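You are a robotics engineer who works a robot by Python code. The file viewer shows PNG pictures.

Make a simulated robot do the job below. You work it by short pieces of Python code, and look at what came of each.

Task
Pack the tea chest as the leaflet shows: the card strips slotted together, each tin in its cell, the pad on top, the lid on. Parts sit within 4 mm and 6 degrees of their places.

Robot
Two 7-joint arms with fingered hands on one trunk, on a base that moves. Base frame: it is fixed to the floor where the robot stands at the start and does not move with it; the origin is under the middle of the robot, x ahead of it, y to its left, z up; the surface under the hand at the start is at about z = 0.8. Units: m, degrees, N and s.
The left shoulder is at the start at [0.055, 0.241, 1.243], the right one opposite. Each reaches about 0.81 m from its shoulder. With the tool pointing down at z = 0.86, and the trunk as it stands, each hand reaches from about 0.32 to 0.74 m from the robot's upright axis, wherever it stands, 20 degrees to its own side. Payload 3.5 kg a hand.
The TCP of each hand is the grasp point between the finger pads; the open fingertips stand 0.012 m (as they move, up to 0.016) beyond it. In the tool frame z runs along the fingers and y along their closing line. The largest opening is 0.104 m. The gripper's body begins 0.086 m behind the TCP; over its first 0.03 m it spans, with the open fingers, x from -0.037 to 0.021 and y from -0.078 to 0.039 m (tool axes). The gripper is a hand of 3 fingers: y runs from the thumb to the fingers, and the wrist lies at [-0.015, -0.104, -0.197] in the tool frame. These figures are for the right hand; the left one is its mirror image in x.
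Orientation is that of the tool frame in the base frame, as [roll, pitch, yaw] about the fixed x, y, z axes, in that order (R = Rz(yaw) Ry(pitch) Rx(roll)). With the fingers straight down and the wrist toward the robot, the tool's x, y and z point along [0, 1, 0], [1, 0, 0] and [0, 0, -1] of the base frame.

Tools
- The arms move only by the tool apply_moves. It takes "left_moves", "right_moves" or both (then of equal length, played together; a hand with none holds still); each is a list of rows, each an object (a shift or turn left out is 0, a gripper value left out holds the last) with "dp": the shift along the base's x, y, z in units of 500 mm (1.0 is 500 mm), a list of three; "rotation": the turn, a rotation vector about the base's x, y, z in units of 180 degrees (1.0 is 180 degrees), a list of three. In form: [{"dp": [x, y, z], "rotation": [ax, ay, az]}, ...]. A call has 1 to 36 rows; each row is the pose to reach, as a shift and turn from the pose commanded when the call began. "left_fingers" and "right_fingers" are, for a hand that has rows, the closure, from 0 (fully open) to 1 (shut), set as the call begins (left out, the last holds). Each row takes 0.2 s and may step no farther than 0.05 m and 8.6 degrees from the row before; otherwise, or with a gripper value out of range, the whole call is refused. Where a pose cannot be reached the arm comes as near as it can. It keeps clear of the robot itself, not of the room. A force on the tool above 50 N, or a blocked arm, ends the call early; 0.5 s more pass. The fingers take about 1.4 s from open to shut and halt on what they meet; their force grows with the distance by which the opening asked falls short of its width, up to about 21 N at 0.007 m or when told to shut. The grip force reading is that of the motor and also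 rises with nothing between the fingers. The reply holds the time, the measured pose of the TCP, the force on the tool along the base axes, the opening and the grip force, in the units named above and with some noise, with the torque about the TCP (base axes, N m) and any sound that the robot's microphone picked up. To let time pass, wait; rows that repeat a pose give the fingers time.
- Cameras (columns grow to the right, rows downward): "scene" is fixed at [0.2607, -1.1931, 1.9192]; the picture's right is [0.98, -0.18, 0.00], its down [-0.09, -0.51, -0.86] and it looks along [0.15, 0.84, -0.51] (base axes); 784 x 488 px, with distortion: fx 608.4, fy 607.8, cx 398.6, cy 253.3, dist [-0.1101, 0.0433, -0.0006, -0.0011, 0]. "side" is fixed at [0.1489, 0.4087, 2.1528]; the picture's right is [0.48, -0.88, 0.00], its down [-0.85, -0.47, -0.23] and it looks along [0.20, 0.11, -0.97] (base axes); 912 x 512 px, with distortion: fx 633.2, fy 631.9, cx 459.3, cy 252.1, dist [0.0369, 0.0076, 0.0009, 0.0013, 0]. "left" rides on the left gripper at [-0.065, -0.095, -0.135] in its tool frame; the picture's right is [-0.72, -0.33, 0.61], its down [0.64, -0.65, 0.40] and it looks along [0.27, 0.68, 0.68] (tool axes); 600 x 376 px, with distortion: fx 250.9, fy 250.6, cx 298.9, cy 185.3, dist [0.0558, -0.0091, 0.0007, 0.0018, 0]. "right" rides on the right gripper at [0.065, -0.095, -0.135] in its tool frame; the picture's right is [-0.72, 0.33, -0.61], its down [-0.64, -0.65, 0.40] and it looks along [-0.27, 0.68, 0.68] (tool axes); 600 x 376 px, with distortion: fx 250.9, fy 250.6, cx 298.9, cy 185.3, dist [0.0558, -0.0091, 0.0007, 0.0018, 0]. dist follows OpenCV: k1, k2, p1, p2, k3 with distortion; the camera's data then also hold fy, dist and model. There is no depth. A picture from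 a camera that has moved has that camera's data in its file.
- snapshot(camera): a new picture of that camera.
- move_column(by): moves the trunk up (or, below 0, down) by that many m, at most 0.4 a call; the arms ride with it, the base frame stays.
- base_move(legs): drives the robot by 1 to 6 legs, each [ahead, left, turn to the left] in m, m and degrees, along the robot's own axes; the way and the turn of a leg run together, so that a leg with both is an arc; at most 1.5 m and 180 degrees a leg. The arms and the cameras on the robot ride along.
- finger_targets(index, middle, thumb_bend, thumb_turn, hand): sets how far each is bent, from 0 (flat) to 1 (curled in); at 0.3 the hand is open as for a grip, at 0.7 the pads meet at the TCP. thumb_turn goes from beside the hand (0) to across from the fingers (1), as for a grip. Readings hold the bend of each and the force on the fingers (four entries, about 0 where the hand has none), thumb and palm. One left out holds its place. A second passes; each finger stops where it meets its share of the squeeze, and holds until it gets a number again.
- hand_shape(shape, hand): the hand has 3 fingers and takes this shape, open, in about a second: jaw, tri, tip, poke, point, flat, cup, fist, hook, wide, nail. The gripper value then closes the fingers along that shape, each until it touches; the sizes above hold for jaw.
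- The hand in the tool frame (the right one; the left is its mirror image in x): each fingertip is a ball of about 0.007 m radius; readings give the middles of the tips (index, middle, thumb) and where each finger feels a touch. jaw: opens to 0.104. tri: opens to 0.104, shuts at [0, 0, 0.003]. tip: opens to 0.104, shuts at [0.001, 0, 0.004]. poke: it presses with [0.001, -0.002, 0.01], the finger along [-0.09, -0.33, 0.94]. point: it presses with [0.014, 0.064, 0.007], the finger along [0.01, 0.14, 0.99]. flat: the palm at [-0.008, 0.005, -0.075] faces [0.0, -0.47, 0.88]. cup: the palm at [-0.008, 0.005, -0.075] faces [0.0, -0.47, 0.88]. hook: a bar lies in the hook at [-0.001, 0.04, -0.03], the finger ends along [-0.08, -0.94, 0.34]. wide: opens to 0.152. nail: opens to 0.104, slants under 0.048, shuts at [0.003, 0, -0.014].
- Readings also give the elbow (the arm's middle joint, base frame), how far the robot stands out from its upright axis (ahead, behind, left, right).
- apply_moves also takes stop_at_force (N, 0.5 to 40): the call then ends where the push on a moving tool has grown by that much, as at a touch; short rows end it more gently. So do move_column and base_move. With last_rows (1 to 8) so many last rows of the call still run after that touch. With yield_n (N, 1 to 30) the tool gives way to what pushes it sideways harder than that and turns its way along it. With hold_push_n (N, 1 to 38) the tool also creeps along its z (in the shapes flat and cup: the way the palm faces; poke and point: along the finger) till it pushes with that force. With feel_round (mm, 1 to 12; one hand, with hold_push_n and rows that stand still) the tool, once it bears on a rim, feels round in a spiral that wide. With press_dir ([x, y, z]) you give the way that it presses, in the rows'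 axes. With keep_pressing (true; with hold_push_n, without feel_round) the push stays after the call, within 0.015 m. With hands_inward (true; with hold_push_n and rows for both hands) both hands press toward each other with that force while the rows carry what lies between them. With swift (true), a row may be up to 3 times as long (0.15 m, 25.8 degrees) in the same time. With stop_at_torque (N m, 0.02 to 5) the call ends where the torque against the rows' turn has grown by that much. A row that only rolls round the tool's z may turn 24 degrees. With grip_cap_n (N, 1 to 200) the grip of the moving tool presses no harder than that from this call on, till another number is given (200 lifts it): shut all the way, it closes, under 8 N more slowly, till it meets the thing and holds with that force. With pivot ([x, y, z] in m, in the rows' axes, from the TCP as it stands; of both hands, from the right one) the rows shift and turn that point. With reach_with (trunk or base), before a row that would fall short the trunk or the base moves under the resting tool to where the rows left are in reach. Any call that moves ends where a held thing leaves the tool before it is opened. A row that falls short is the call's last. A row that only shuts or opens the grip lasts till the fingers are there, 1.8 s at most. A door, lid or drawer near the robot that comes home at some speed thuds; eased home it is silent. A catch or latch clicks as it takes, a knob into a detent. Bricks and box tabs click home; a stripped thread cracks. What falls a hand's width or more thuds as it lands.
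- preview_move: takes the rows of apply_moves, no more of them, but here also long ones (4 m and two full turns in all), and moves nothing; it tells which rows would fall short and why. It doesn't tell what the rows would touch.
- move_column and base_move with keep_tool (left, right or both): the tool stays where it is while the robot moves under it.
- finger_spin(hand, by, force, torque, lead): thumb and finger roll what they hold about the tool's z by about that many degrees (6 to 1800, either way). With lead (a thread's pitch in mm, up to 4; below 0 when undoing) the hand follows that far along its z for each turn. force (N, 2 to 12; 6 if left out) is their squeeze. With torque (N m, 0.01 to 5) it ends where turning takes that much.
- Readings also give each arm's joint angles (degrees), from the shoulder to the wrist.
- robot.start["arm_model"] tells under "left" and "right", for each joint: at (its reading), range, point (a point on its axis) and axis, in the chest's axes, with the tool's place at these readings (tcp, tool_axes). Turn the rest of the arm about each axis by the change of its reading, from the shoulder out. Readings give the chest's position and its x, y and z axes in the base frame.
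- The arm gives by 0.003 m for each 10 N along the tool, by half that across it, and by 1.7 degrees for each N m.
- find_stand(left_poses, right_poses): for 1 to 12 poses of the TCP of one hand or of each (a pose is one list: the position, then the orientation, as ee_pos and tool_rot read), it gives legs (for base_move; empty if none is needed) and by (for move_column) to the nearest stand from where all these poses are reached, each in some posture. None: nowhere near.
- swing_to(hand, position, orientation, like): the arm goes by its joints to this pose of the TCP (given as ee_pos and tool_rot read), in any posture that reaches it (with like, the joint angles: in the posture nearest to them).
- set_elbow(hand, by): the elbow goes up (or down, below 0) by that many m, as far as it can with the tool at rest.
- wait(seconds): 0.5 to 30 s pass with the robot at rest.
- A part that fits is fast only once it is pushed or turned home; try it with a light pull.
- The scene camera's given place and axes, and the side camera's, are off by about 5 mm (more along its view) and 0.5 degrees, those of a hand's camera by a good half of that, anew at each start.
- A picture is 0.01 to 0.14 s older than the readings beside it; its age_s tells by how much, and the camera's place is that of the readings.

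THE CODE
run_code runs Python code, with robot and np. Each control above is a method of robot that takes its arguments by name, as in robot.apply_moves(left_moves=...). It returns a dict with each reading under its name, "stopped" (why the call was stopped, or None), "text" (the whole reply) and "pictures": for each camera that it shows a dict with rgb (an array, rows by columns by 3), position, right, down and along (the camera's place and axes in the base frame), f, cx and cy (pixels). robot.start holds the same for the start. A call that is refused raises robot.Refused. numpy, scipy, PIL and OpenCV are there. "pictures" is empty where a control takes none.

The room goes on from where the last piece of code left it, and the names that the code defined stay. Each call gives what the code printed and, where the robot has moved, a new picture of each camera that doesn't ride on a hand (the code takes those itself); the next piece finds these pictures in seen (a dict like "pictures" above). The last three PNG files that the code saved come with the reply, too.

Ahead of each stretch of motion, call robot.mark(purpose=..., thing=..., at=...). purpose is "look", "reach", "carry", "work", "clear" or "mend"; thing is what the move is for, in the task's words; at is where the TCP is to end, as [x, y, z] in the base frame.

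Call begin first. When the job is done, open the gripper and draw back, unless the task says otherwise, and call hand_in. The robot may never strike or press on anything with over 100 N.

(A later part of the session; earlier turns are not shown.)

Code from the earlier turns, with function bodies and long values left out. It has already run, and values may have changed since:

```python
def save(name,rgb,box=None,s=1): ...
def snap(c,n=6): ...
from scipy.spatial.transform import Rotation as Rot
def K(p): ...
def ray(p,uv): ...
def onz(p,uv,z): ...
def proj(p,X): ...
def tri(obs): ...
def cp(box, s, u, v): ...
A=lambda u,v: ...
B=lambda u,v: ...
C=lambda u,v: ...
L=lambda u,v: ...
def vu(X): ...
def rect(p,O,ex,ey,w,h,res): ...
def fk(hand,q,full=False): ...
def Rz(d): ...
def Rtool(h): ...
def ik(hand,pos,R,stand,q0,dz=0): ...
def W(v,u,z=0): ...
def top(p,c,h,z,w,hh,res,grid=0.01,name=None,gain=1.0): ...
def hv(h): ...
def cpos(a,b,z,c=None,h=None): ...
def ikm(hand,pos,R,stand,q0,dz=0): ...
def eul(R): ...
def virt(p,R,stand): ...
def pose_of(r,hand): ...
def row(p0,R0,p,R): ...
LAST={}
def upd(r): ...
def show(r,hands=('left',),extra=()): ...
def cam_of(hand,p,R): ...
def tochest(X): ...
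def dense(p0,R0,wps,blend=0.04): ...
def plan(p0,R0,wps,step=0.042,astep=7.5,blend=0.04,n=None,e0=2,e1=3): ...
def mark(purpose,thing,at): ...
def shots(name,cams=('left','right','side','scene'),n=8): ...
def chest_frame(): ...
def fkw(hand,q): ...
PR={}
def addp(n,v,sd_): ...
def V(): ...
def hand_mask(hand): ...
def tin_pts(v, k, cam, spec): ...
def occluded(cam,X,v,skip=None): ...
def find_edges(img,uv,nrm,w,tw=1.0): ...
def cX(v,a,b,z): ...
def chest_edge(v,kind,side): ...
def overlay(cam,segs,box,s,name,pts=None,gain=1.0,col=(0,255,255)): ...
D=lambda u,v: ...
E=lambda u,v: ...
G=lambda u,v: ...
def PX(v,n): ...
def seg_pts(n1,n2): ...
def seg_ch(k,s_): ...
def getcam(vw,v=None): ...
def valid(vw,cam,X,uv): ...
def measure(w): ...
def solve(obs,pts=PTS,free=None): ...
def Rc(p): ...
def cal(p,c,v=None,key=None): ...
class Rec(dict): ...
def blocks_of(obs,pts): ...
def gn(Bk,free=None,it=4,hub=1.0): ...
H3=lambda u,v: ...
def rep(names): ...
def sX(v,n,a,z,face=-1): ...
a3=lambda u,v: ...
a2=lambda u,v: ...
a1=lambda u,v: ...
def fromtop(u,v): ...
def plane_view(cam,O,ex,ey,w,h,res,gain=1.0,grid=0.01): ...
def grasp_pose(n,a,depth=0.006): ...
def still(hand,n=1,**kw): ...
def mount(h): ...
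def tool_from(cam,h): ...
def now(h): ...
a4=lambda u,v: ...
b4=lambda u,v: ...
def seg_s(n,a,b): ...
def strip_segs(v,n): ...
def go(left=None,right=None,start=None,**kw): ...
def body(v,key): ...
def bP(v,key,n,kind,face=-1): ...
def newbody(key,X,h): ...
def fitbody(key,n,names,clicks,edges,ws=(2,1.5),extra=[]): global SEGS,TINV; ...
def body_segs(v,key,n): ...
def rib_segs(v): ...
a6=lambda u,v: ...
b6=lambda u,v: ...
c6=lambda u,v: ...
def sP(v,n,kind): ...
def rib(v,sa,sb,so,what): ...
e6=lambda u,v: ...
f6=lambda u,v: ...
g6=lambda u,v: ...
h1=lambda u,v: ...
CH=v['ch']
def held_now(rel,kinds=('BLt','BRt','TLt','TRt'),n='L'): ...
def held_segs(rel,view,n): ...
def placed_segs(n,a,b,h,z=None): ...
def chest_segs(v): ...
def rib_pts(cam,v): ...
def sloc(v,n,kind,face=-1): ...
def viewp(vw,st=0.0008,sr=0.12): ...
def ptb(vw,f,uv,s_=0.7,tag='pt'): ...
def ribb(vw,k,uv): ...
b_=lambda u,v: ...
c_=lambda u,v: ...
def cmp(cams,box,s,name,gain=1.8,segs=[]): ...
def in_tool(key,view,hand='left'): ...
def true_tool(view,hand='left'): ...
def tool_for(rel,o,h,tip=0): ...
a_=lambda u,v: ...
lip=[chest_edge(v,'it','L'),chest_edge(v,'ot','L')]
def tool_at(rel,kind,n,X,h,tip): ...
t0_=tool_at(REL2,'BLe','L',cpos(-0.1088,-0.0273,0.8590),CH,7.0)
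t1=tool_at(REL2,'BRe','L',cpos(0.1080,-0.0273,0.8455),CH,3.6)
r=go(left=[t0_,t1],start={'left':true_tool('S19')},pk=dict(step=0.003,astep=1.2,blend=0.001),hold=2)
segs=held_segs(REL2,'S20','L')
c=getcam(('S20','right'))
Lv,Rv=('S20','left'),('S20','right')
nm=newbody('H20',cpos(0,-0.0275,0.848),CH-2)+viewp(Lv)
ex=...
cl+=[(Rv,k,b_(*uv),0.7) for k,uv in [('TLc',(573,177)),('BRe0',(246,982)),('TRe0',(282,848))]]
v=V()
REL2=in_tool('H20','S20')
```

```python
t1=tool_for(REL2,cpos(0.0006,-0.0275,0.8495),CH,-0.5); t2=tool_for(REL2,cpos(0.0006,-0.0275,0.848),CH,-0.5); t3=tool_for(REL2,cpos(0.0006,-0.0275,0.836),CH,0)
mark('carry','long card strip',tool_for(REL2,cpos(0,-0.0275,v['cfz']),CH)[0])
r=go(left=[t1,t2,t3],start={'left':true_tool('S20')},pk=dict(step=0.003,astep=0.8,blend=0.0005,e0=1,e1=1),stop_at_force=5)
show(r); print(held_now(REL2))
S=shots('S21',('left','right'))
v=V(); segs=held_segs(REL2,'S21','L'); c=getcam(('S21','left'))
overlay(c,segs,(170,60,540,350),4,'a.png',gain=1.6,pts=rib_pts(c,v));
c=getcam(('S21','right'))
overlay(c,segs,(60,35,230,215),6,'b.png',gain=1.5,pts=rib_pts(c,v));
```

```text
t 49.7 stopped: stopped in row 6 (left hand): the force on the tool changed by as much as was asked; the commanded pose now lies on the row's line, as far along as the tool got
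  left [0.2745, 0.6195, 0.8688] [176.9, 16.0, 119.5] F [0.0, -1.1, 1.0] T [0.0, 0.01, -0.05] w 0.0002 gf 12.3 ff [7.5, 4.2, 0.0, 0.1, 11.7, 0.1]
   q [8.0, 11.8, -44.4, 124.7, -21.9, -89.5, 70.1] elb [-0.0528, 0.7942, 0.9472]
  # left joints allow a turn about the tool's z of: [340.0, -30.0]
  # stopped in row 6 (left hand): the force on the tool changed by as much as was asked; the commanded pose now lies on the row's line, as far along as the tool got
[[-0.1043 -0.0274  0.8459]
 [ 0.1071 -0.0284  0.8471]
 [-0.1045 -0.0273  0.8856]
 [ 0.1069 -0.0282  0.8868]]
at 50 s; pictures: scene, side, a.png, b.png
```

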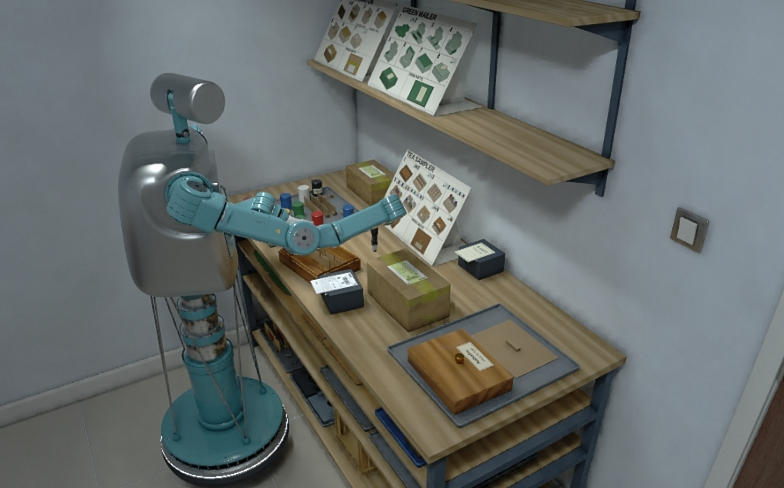

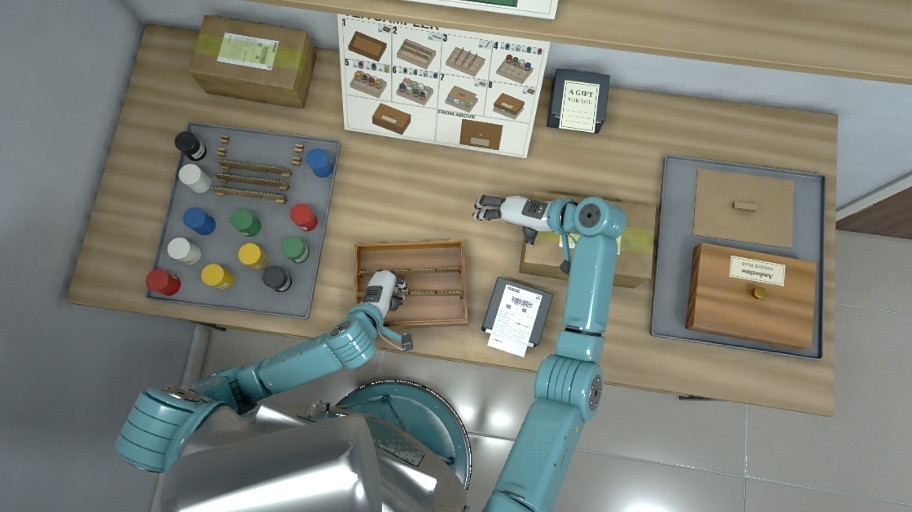

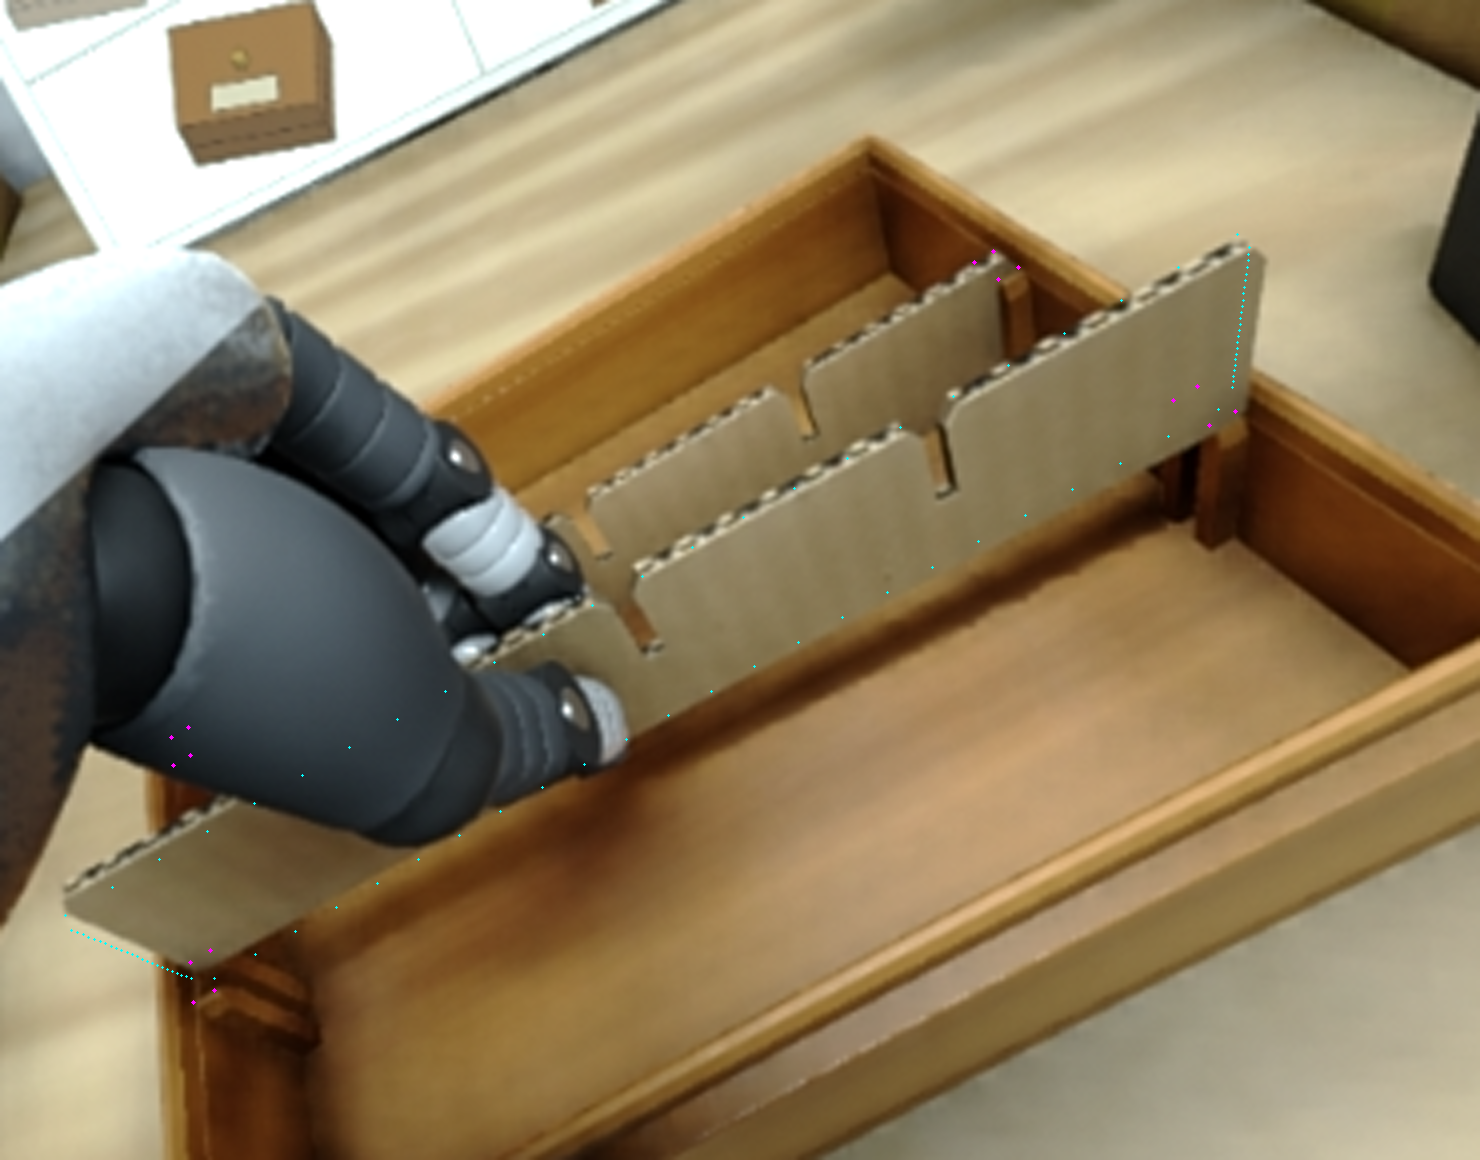

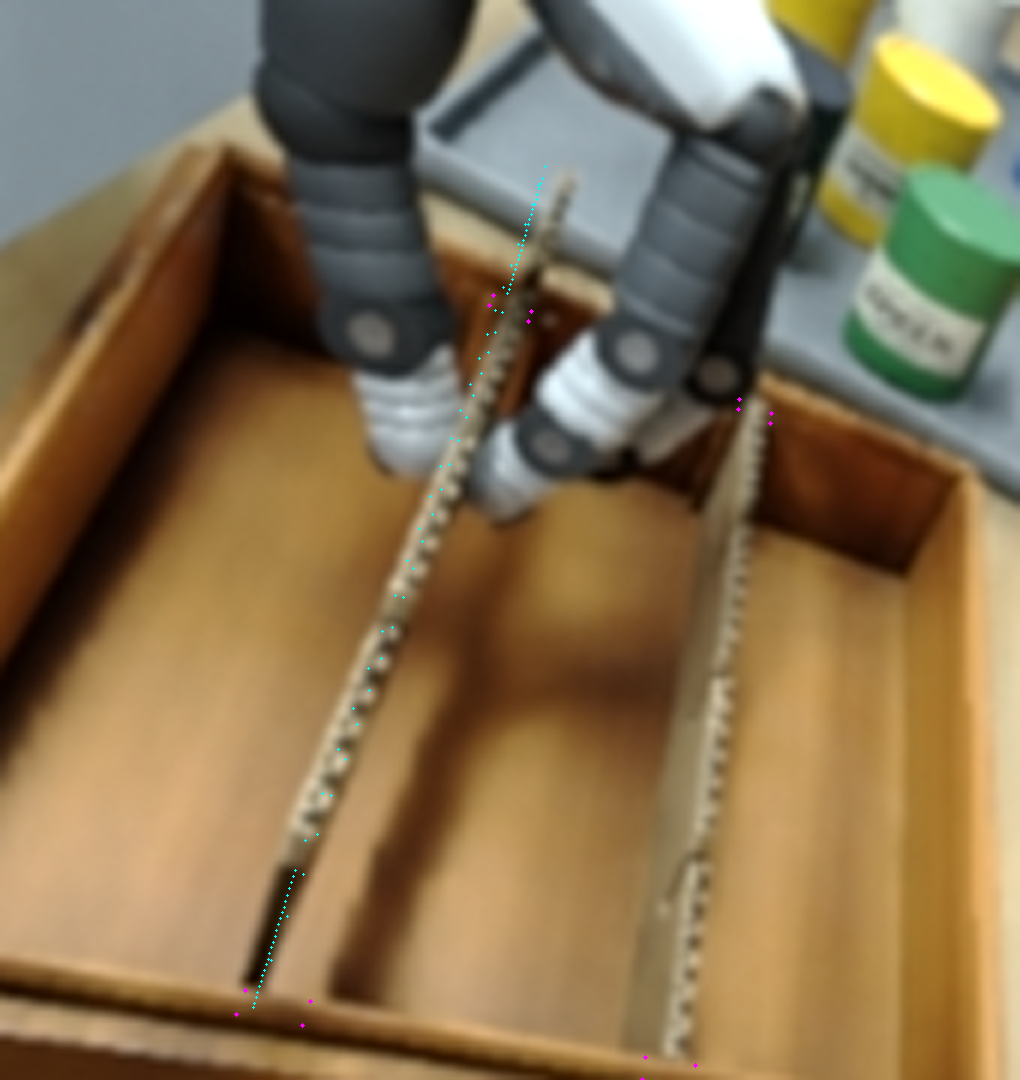

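```python
p,R=now('left')
mark('mend','long card strip',p+[0,0,0.004])
r=go(left=[(p+[0,0,0.0042],R)],start={'left':(p,R)},pk=dict(step=0.004,e0=1,e1=1))
show(r); print(held_now(REL2))
S=shots('S22',('left','right'))
v=V(); segs=held_segs(REL2,'S22','L'); c=getcam(('S22','left'))
overlay(c,segs,(170,60,540,350),4,'a.png',gain=1.6,pts=rib_pts(c,v));
c=getcam(('S22','right'))
overlay(c,segs,(60,35,230,215),6,'b.png',gain=1.5,pts=rib_pts(c,v));
```

```text
t 50.4 stopped: None
  left [0.2746, 0.62, 0.8733] [176.9, 16.0, 119.5] F [1.1, -0.1, 0.5] T [0.02, 0.0, -0.03] w 0.0002 gf 11.7 ff [6.7, 4.0, 0.1, 0.1, 10.7, 0.1]
   q [8.3, 11.6, -44.3, 125.3, -21.8, -90.4, 69.6] elb [-0.0499, 0.7917, 0.9451]
  # left joints allow a turn about the tool's z of: [350.0, -30.0]
[[-0.1051 -0.0255  0.8503]
 [ 0.1063 -0.0266  0.8515]
 [-0.1053 -0.0255  0.8901]
 [ 0.1061 -0.0265  0.8912]]
at 50 s; pictures: scene, side, a.png, b.png
```

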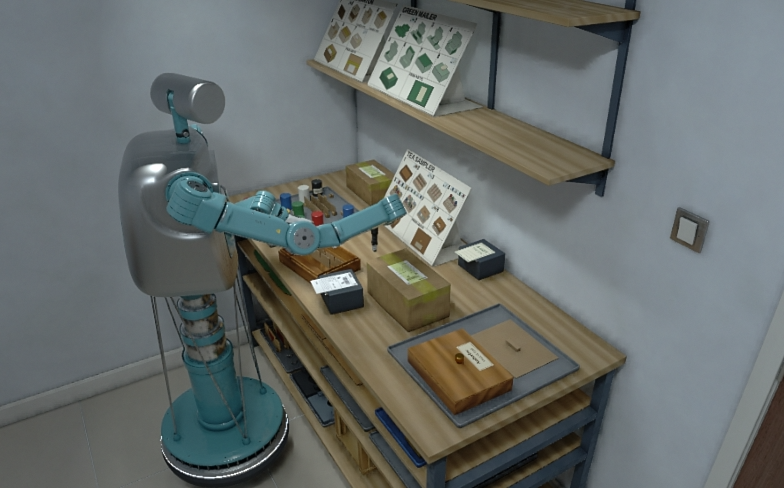

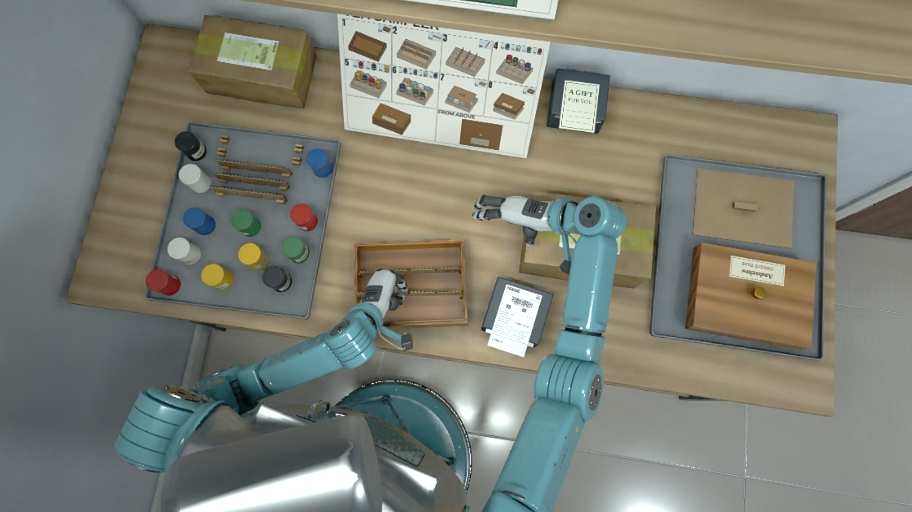

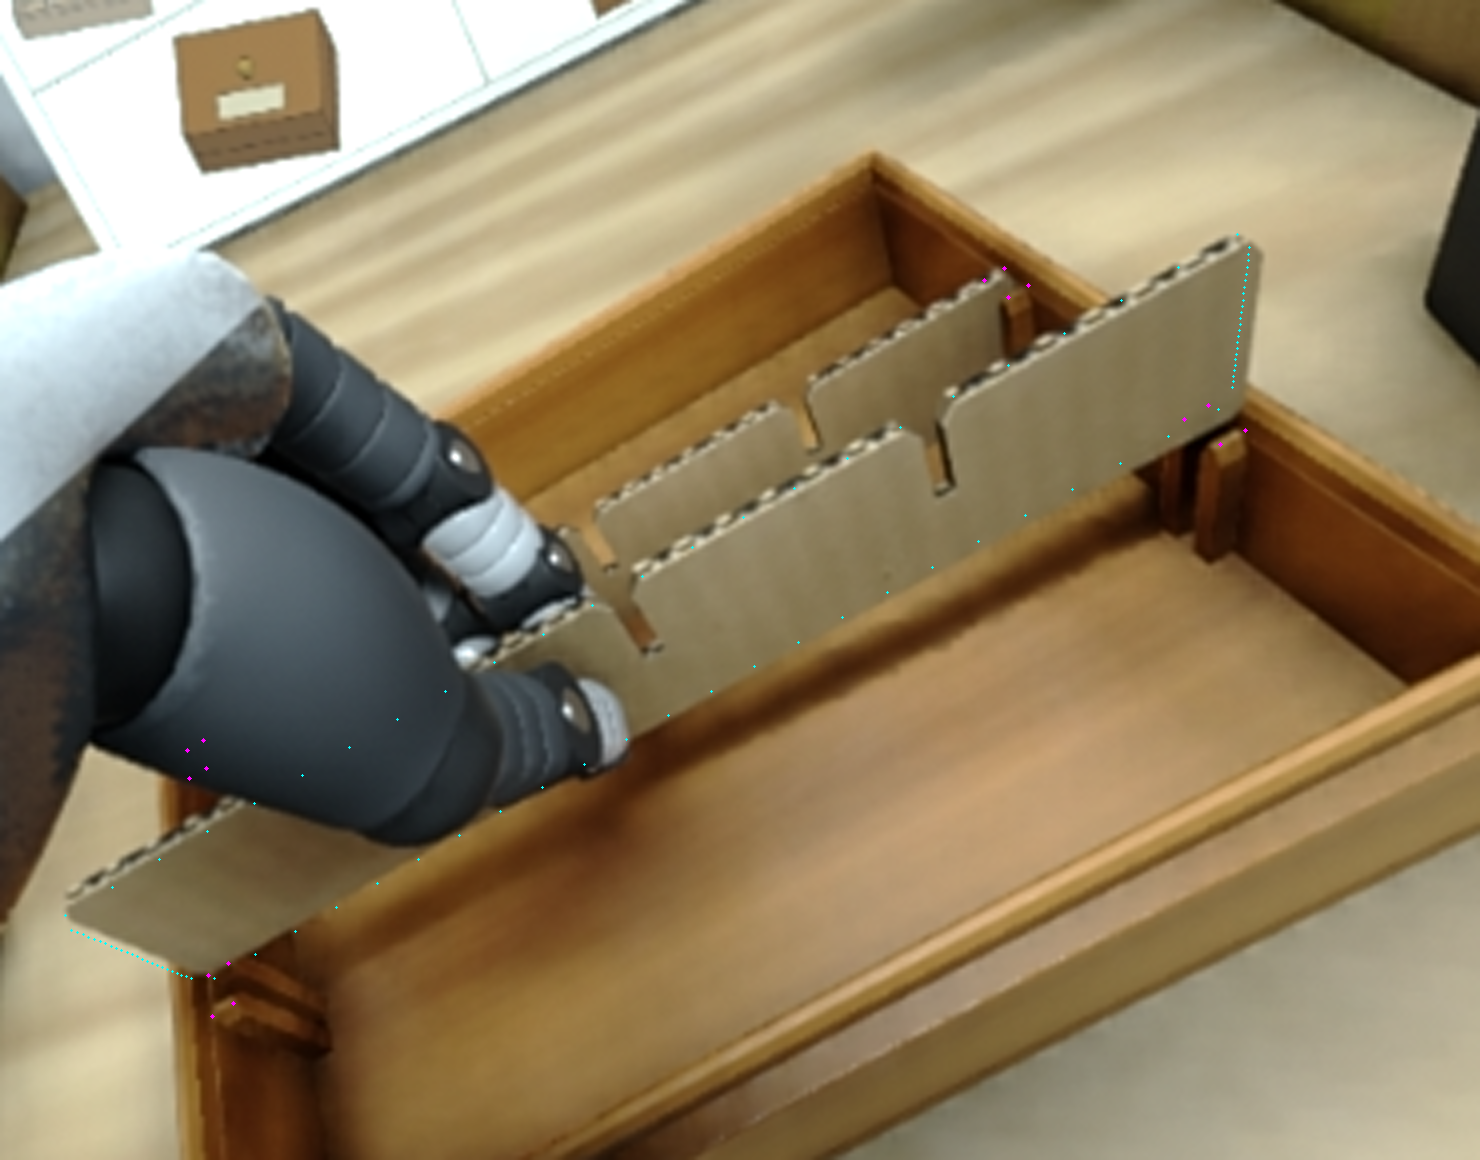

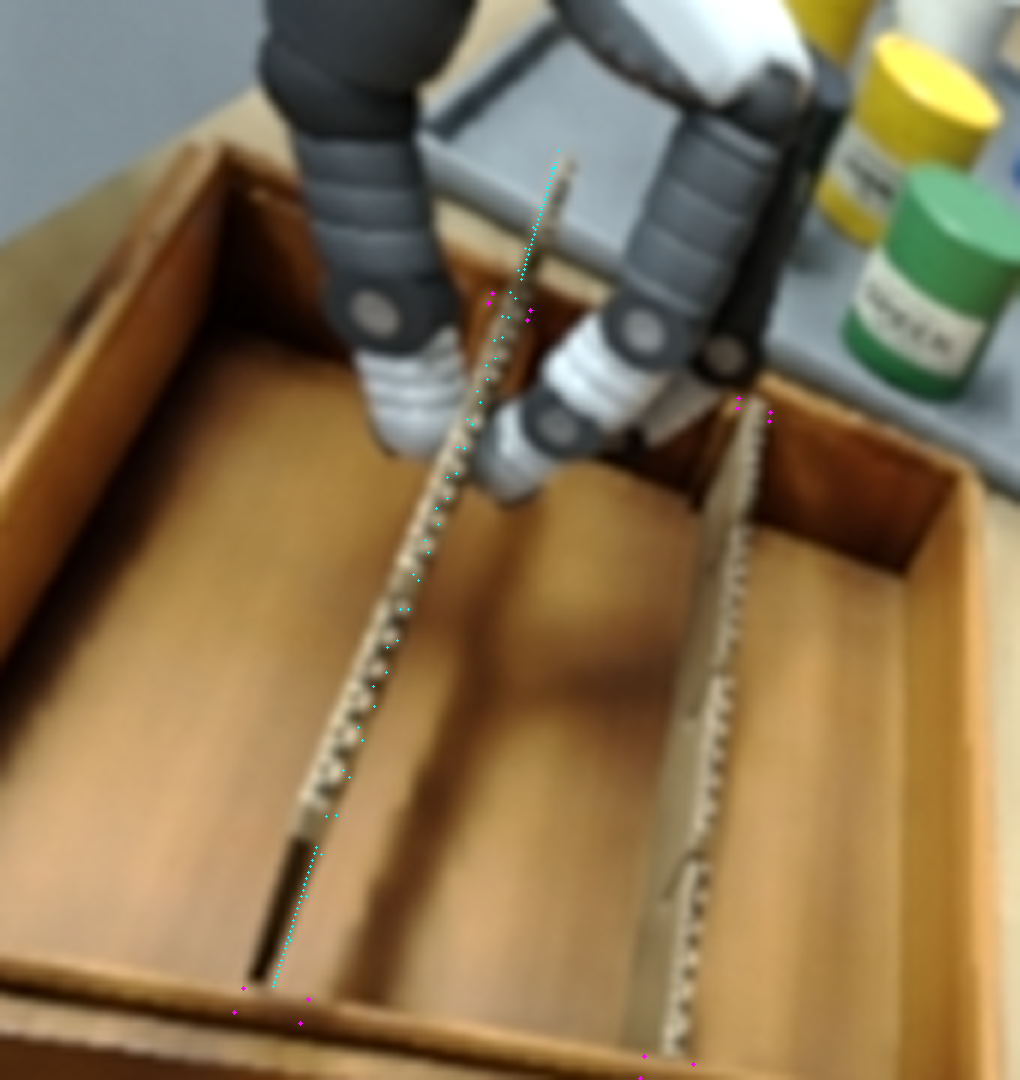

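```python
p,R=now('left')
piv=cpos(0.0006,-0.0275,p[2]); Q=Rz(1.45)
t=piv+Q@(p-piv)
r=go(left=[(t,Q@R)],start={'left':(p,R)},pk=dict(step=0.004,astep=1,e0=1,e1=1))
show(r); print(held_now(REL2))
S=shots('S23',('left','right'))
v=V(); segs=placed_segs('L',0.0006,-0.0275,CH,0.851); c=getcam(('S23','left'))
overlay(c,segs,(170,60,540,350),4,'a.png',gain=1.6,pts=rib_pts(c,v));
c=getcam(('S23','right'))
cen=[proj(c,cpos(a,-0.0275,z)) for a,z in[(0.1086,0.855),(0.1086,0.887),(-0.106,0.89)]]
overlay(c,[],(60,35,230,215),6,'b.png',gain=1.5,pts=rib_pts(c,v)+cen);
```

```text
t 51.5 stopped: None
  left [0.2733, 0.6193, 0.8729] [176.9, 15.9, 121.3] F [-0.2, -0.5, 0.5] T [-0.03, -0.03, 0.0] w 0.0002 gf 12.1 ff [6.7, 4.0, 0.0, 0.1, 10.7, 0.1]
   q [10.2, 13.2, -47.1, 125.4, -21.9, -92.6, 73.8] elb [-0.0417, 0.8005, 0.9478]
  # left joints allow a turn about the tool's z of: [350.0, -30.0]
[[-0.1052 -0.0301  0.8525]
 [ 0.1062 -0.0256  0.8539]
 [-0.1054 -0.0301  0.8922]
 [ 0.1059 -0.0255  0.8936]]
at 51 s; pictures: scene, side, a.png, b.png
```

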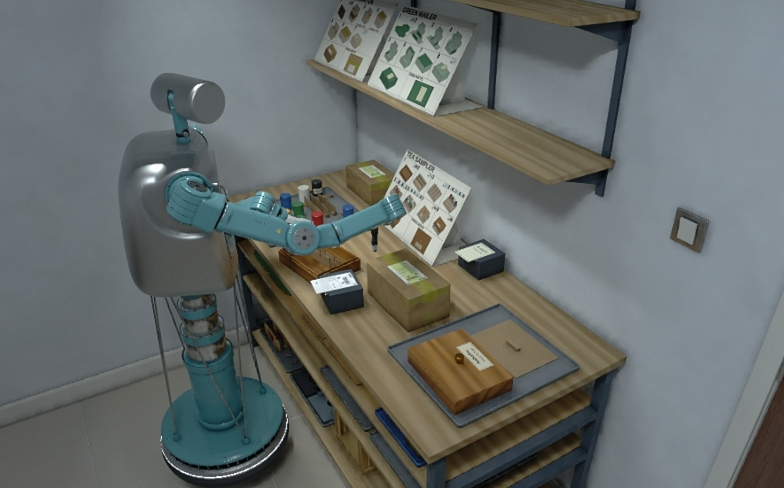

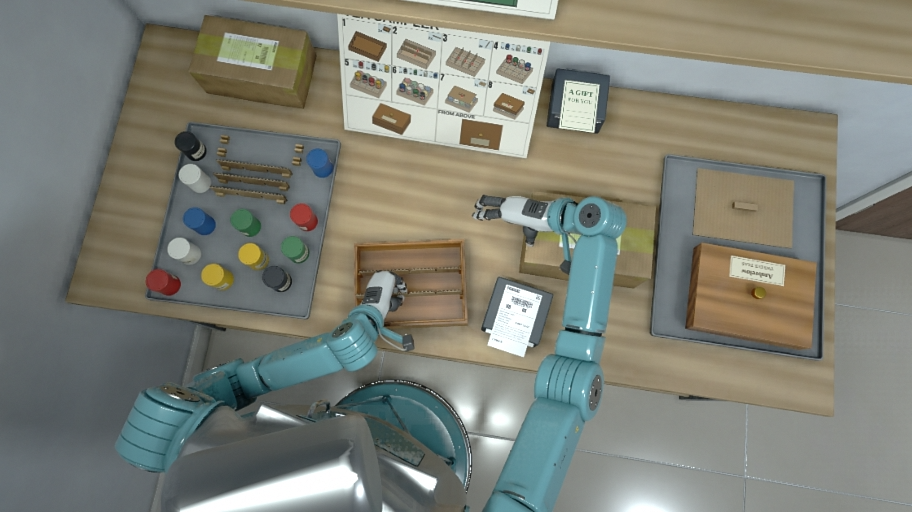

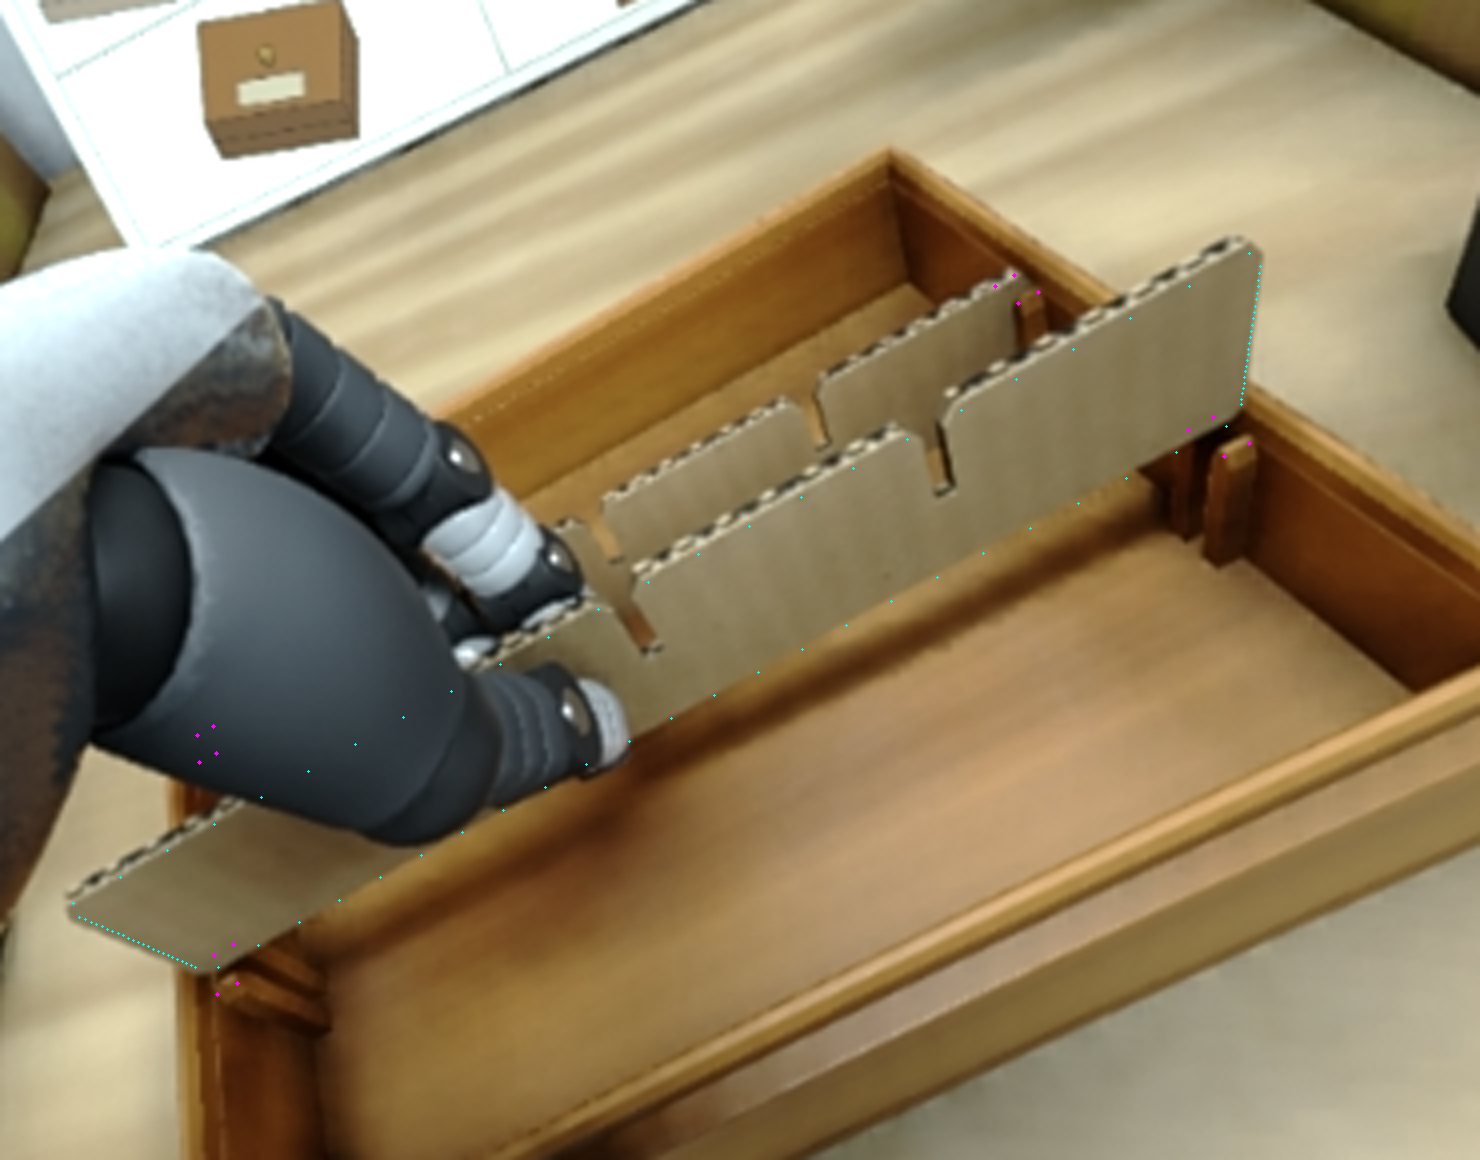

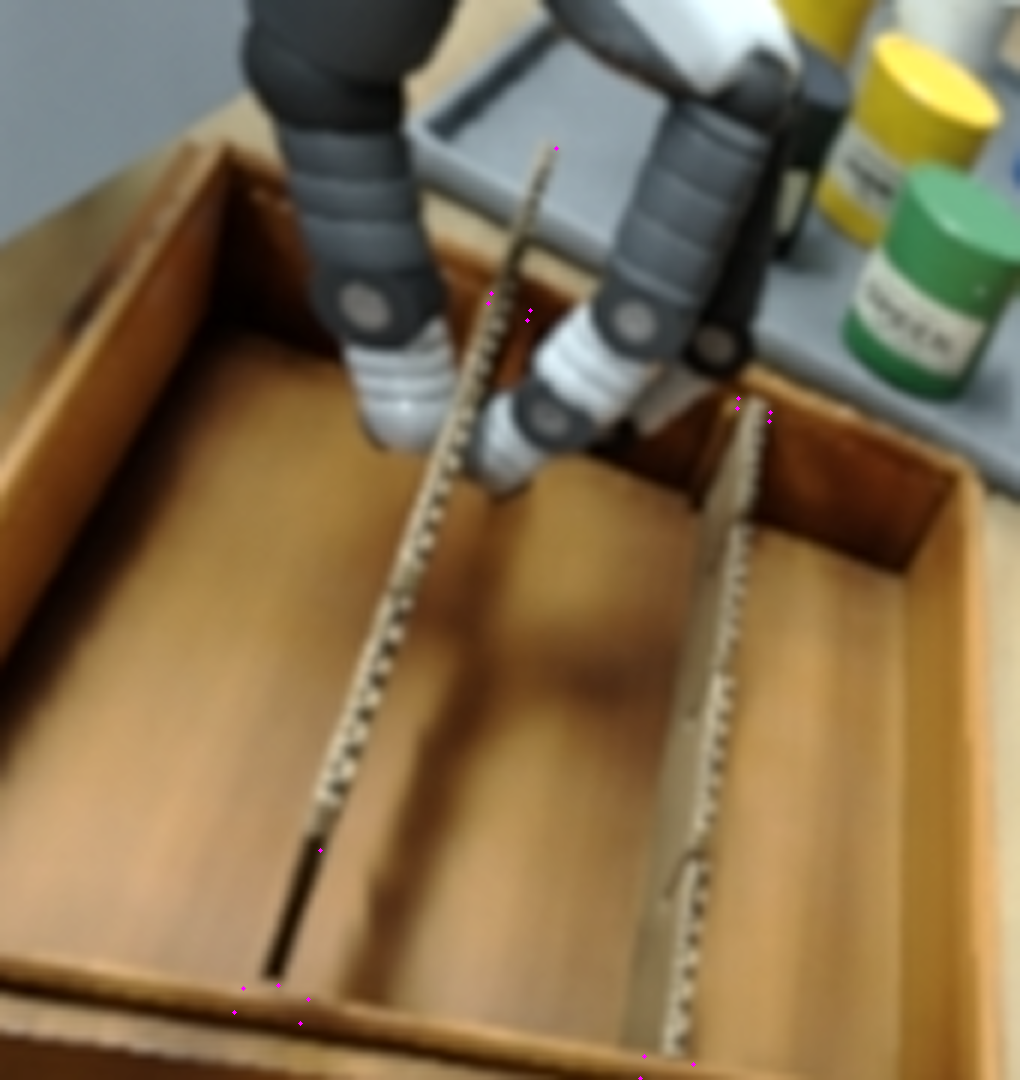

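```python
Lv,Rv=('S23','left'),('S23','right')
nm=newbody('H23',cpos(0,-0.0275,0.852),CH)+viewp(Lv)
ex=[ribb(Lv,k,a_(*uv)) for k,uv in [((1,-1,-1,'ri'),(1224,448)),((1,-1,-1,'rw'),(1249,436)),((1,-1,-1,'fif'),(1221,567)),((1,-1,-1,'fwf'),(1245,555)),((1,-1,1,'fif'),(1189,540)),((1,1,-1,'ri'),(1017,299)),((1,1,-1,'rw'),(1039,288)),((-1,-1,-1,'ri'),(238,978)),((-1,-1,-1,'rw'),(219,989)),((-1,-1,-1,'fif'),(331,1027))]]+[ptb(Lv,lambda v:cX(v,v['cia'],v['cib'],v['cfz']),a_(908,283))]
cl=[(Lv,k,a_(*uv),0.7) for k,uv in [('TRt',(1248,242)),('TRe',(1263,254)),(1,(944,494)),((1,1),(957,399)),((1,-1),(899,432)),(0,(653,653)),((0,1),(641,577)),('TLe',(68,915))]]
cl+=[(Rv,k,b_(*uv),0.7) for k,uv in [('TLc',(549,141)),('BRe0',(272,977)),('TRe0',(315,837))]]
Bx=fitbody('H23','L',nm,cl,[(Lv,'BLt','BRt',0.02,0.9,-1),(Lv,'TRe','BRe',0.1,0.7,-1),(Lv,'TLe','BLe',0.2,0.7,-1)],extra=ex)
v=V(); print(tochest([bP(v,'H23','L',k,0) for k in('BLt','BLe','BRt','BRe','TLt','TRt')]))
REL2=in_tool('H23','S23')
# the seated first strip as a reference for the true middle of the chest
nm=newbody('P1',cpos(0,0.0275,v['cfz']),CH)
cl=[(Lv,k,a_(*uv),0.7) for k,uv in [(1,(823,447)),((1,1),(826,381)),((1,-1),(788,403)),(0,(617,561)),((0,1),(609,501))]]
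for k in('P1Z','P1H','P1Rx','P1Ry'): PR[k][2]={'P1Z':0.0003}.get(k,0.2)
Bp=[(lambda v,vw=vw,k=k,uv=uv:(proj(getcam(vw,v),bP(v,'P1','L',k))-uv)/0.7,(k,)) for vw,k,uv,_ in cl]; gn(Bp,nm); print('first strip',tochest(body(V(),'P1')[0]))
```

```text
click (('S23', 'left'), (1, -1)) [ 1.6 -0.2]
  click (('S23', 'right'), 'BRe0') [-0.3 -1.5]
  edges [('left', 11, -0.02), ('left', 40, 0.05), ('left', 40, -0.01)]
   H23X 0.2821±0.0002; H23Y 0.6054±0.0002; H23Z 0.8527±0.0003; H23H 31.5039±0.1065; H23Rx -0.8932±0.3749; H23Ry -0.2224±0.1796; S23left_tx 0.0002±0.0004; S23left_rx -0.0504±0.0972; S23left_ty 0.0008±0.0004; S23left_ry -0.0628±0.0934; S23left_tz 0.0001±0.0003; S23left_rz 0.0119±0.0762
[[-0.1059 -0.0294  0.8523]
 [-0.1081 -0.0294  0.8564]
 [ 0.1056 -0.0289  0.8531]
 [ 0.1078 -0.0288  0.8572]
 [-0.106  -0.0288  0.892 ]
 [ 0.1054 -0.0283  0.8928]]
first strip [0.0003 0.0272 0.8117]
at 51 s; pictures: none, as the robot has not moved
```

```python
t1=tool_for(REL2,cpos(0.0006,-0.0277,0.8522),CH,-0.2); t2=tool_for(REL2,cpos(0.0006,-0.0277,0.836),CH,-0.2)
p,R=true_tool('S23'); t1=(t1[0],R); t1=(p+hv(CH-90)*0.0007+hv(CH)*0.0014,R); t2=(t1[0]+[0,0,-0.017],R)
mark('carry','long card strip',t1[0]+[0,0,-0.041])
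rows=[row(p,R,*t1)]+[row(p,R,t1[0]+[0,0,-z],R) for z in(0.002,0.005,0.008,0.011,0.014,0.017)]
r=upd(robot.apply_moves(left_moves=rows,stop_at_force=5))
show(r); print(held_now(REL2))
S=shots('S24',('left','right'))
v=V(); segs=held_segs(REL2,'S24','L'); c=getcam(('S24','left'))
overlay(c,segs,(170,60,540,350),4,'a.png',gain=1.6,pts=rib_pts(c,v));
c=getcam(('S24','right'))
overlay(c,segs,(60,35,230,215),6,'b.png',gain=1.5,pts=rib_pts(c,v));
```

```text
t 53.2 stopped: None
  left [0.2739, 0.6201, 0.8577] [176.8, 16.1, 121.1] F [-0.6, 1.2, 1.3] T [-0.06, -0.04, 0.02] w 0.0002 gf 12.3 ff [7.7, 3.5, 0.0, 0.1, 11.0, 0.0]
   q [9.2, 13.7, -47.1, 122.8, -22.3, -89.1, 75.1] elb [-0.0479, 0.8036, 0.9493]
  # left joints allow a turn about the tool's z of: [100.0, -30.0]
[[-0.1041 -0.0273  0.8344]
 [ 0.1074 -0.0269  0.8361]
 [-0.1044 -0.0267  0.8742]
 [ 0.107  -0.0263  0.8759]]
at 53 s; pictures: scene, side, a.png, b.png
```

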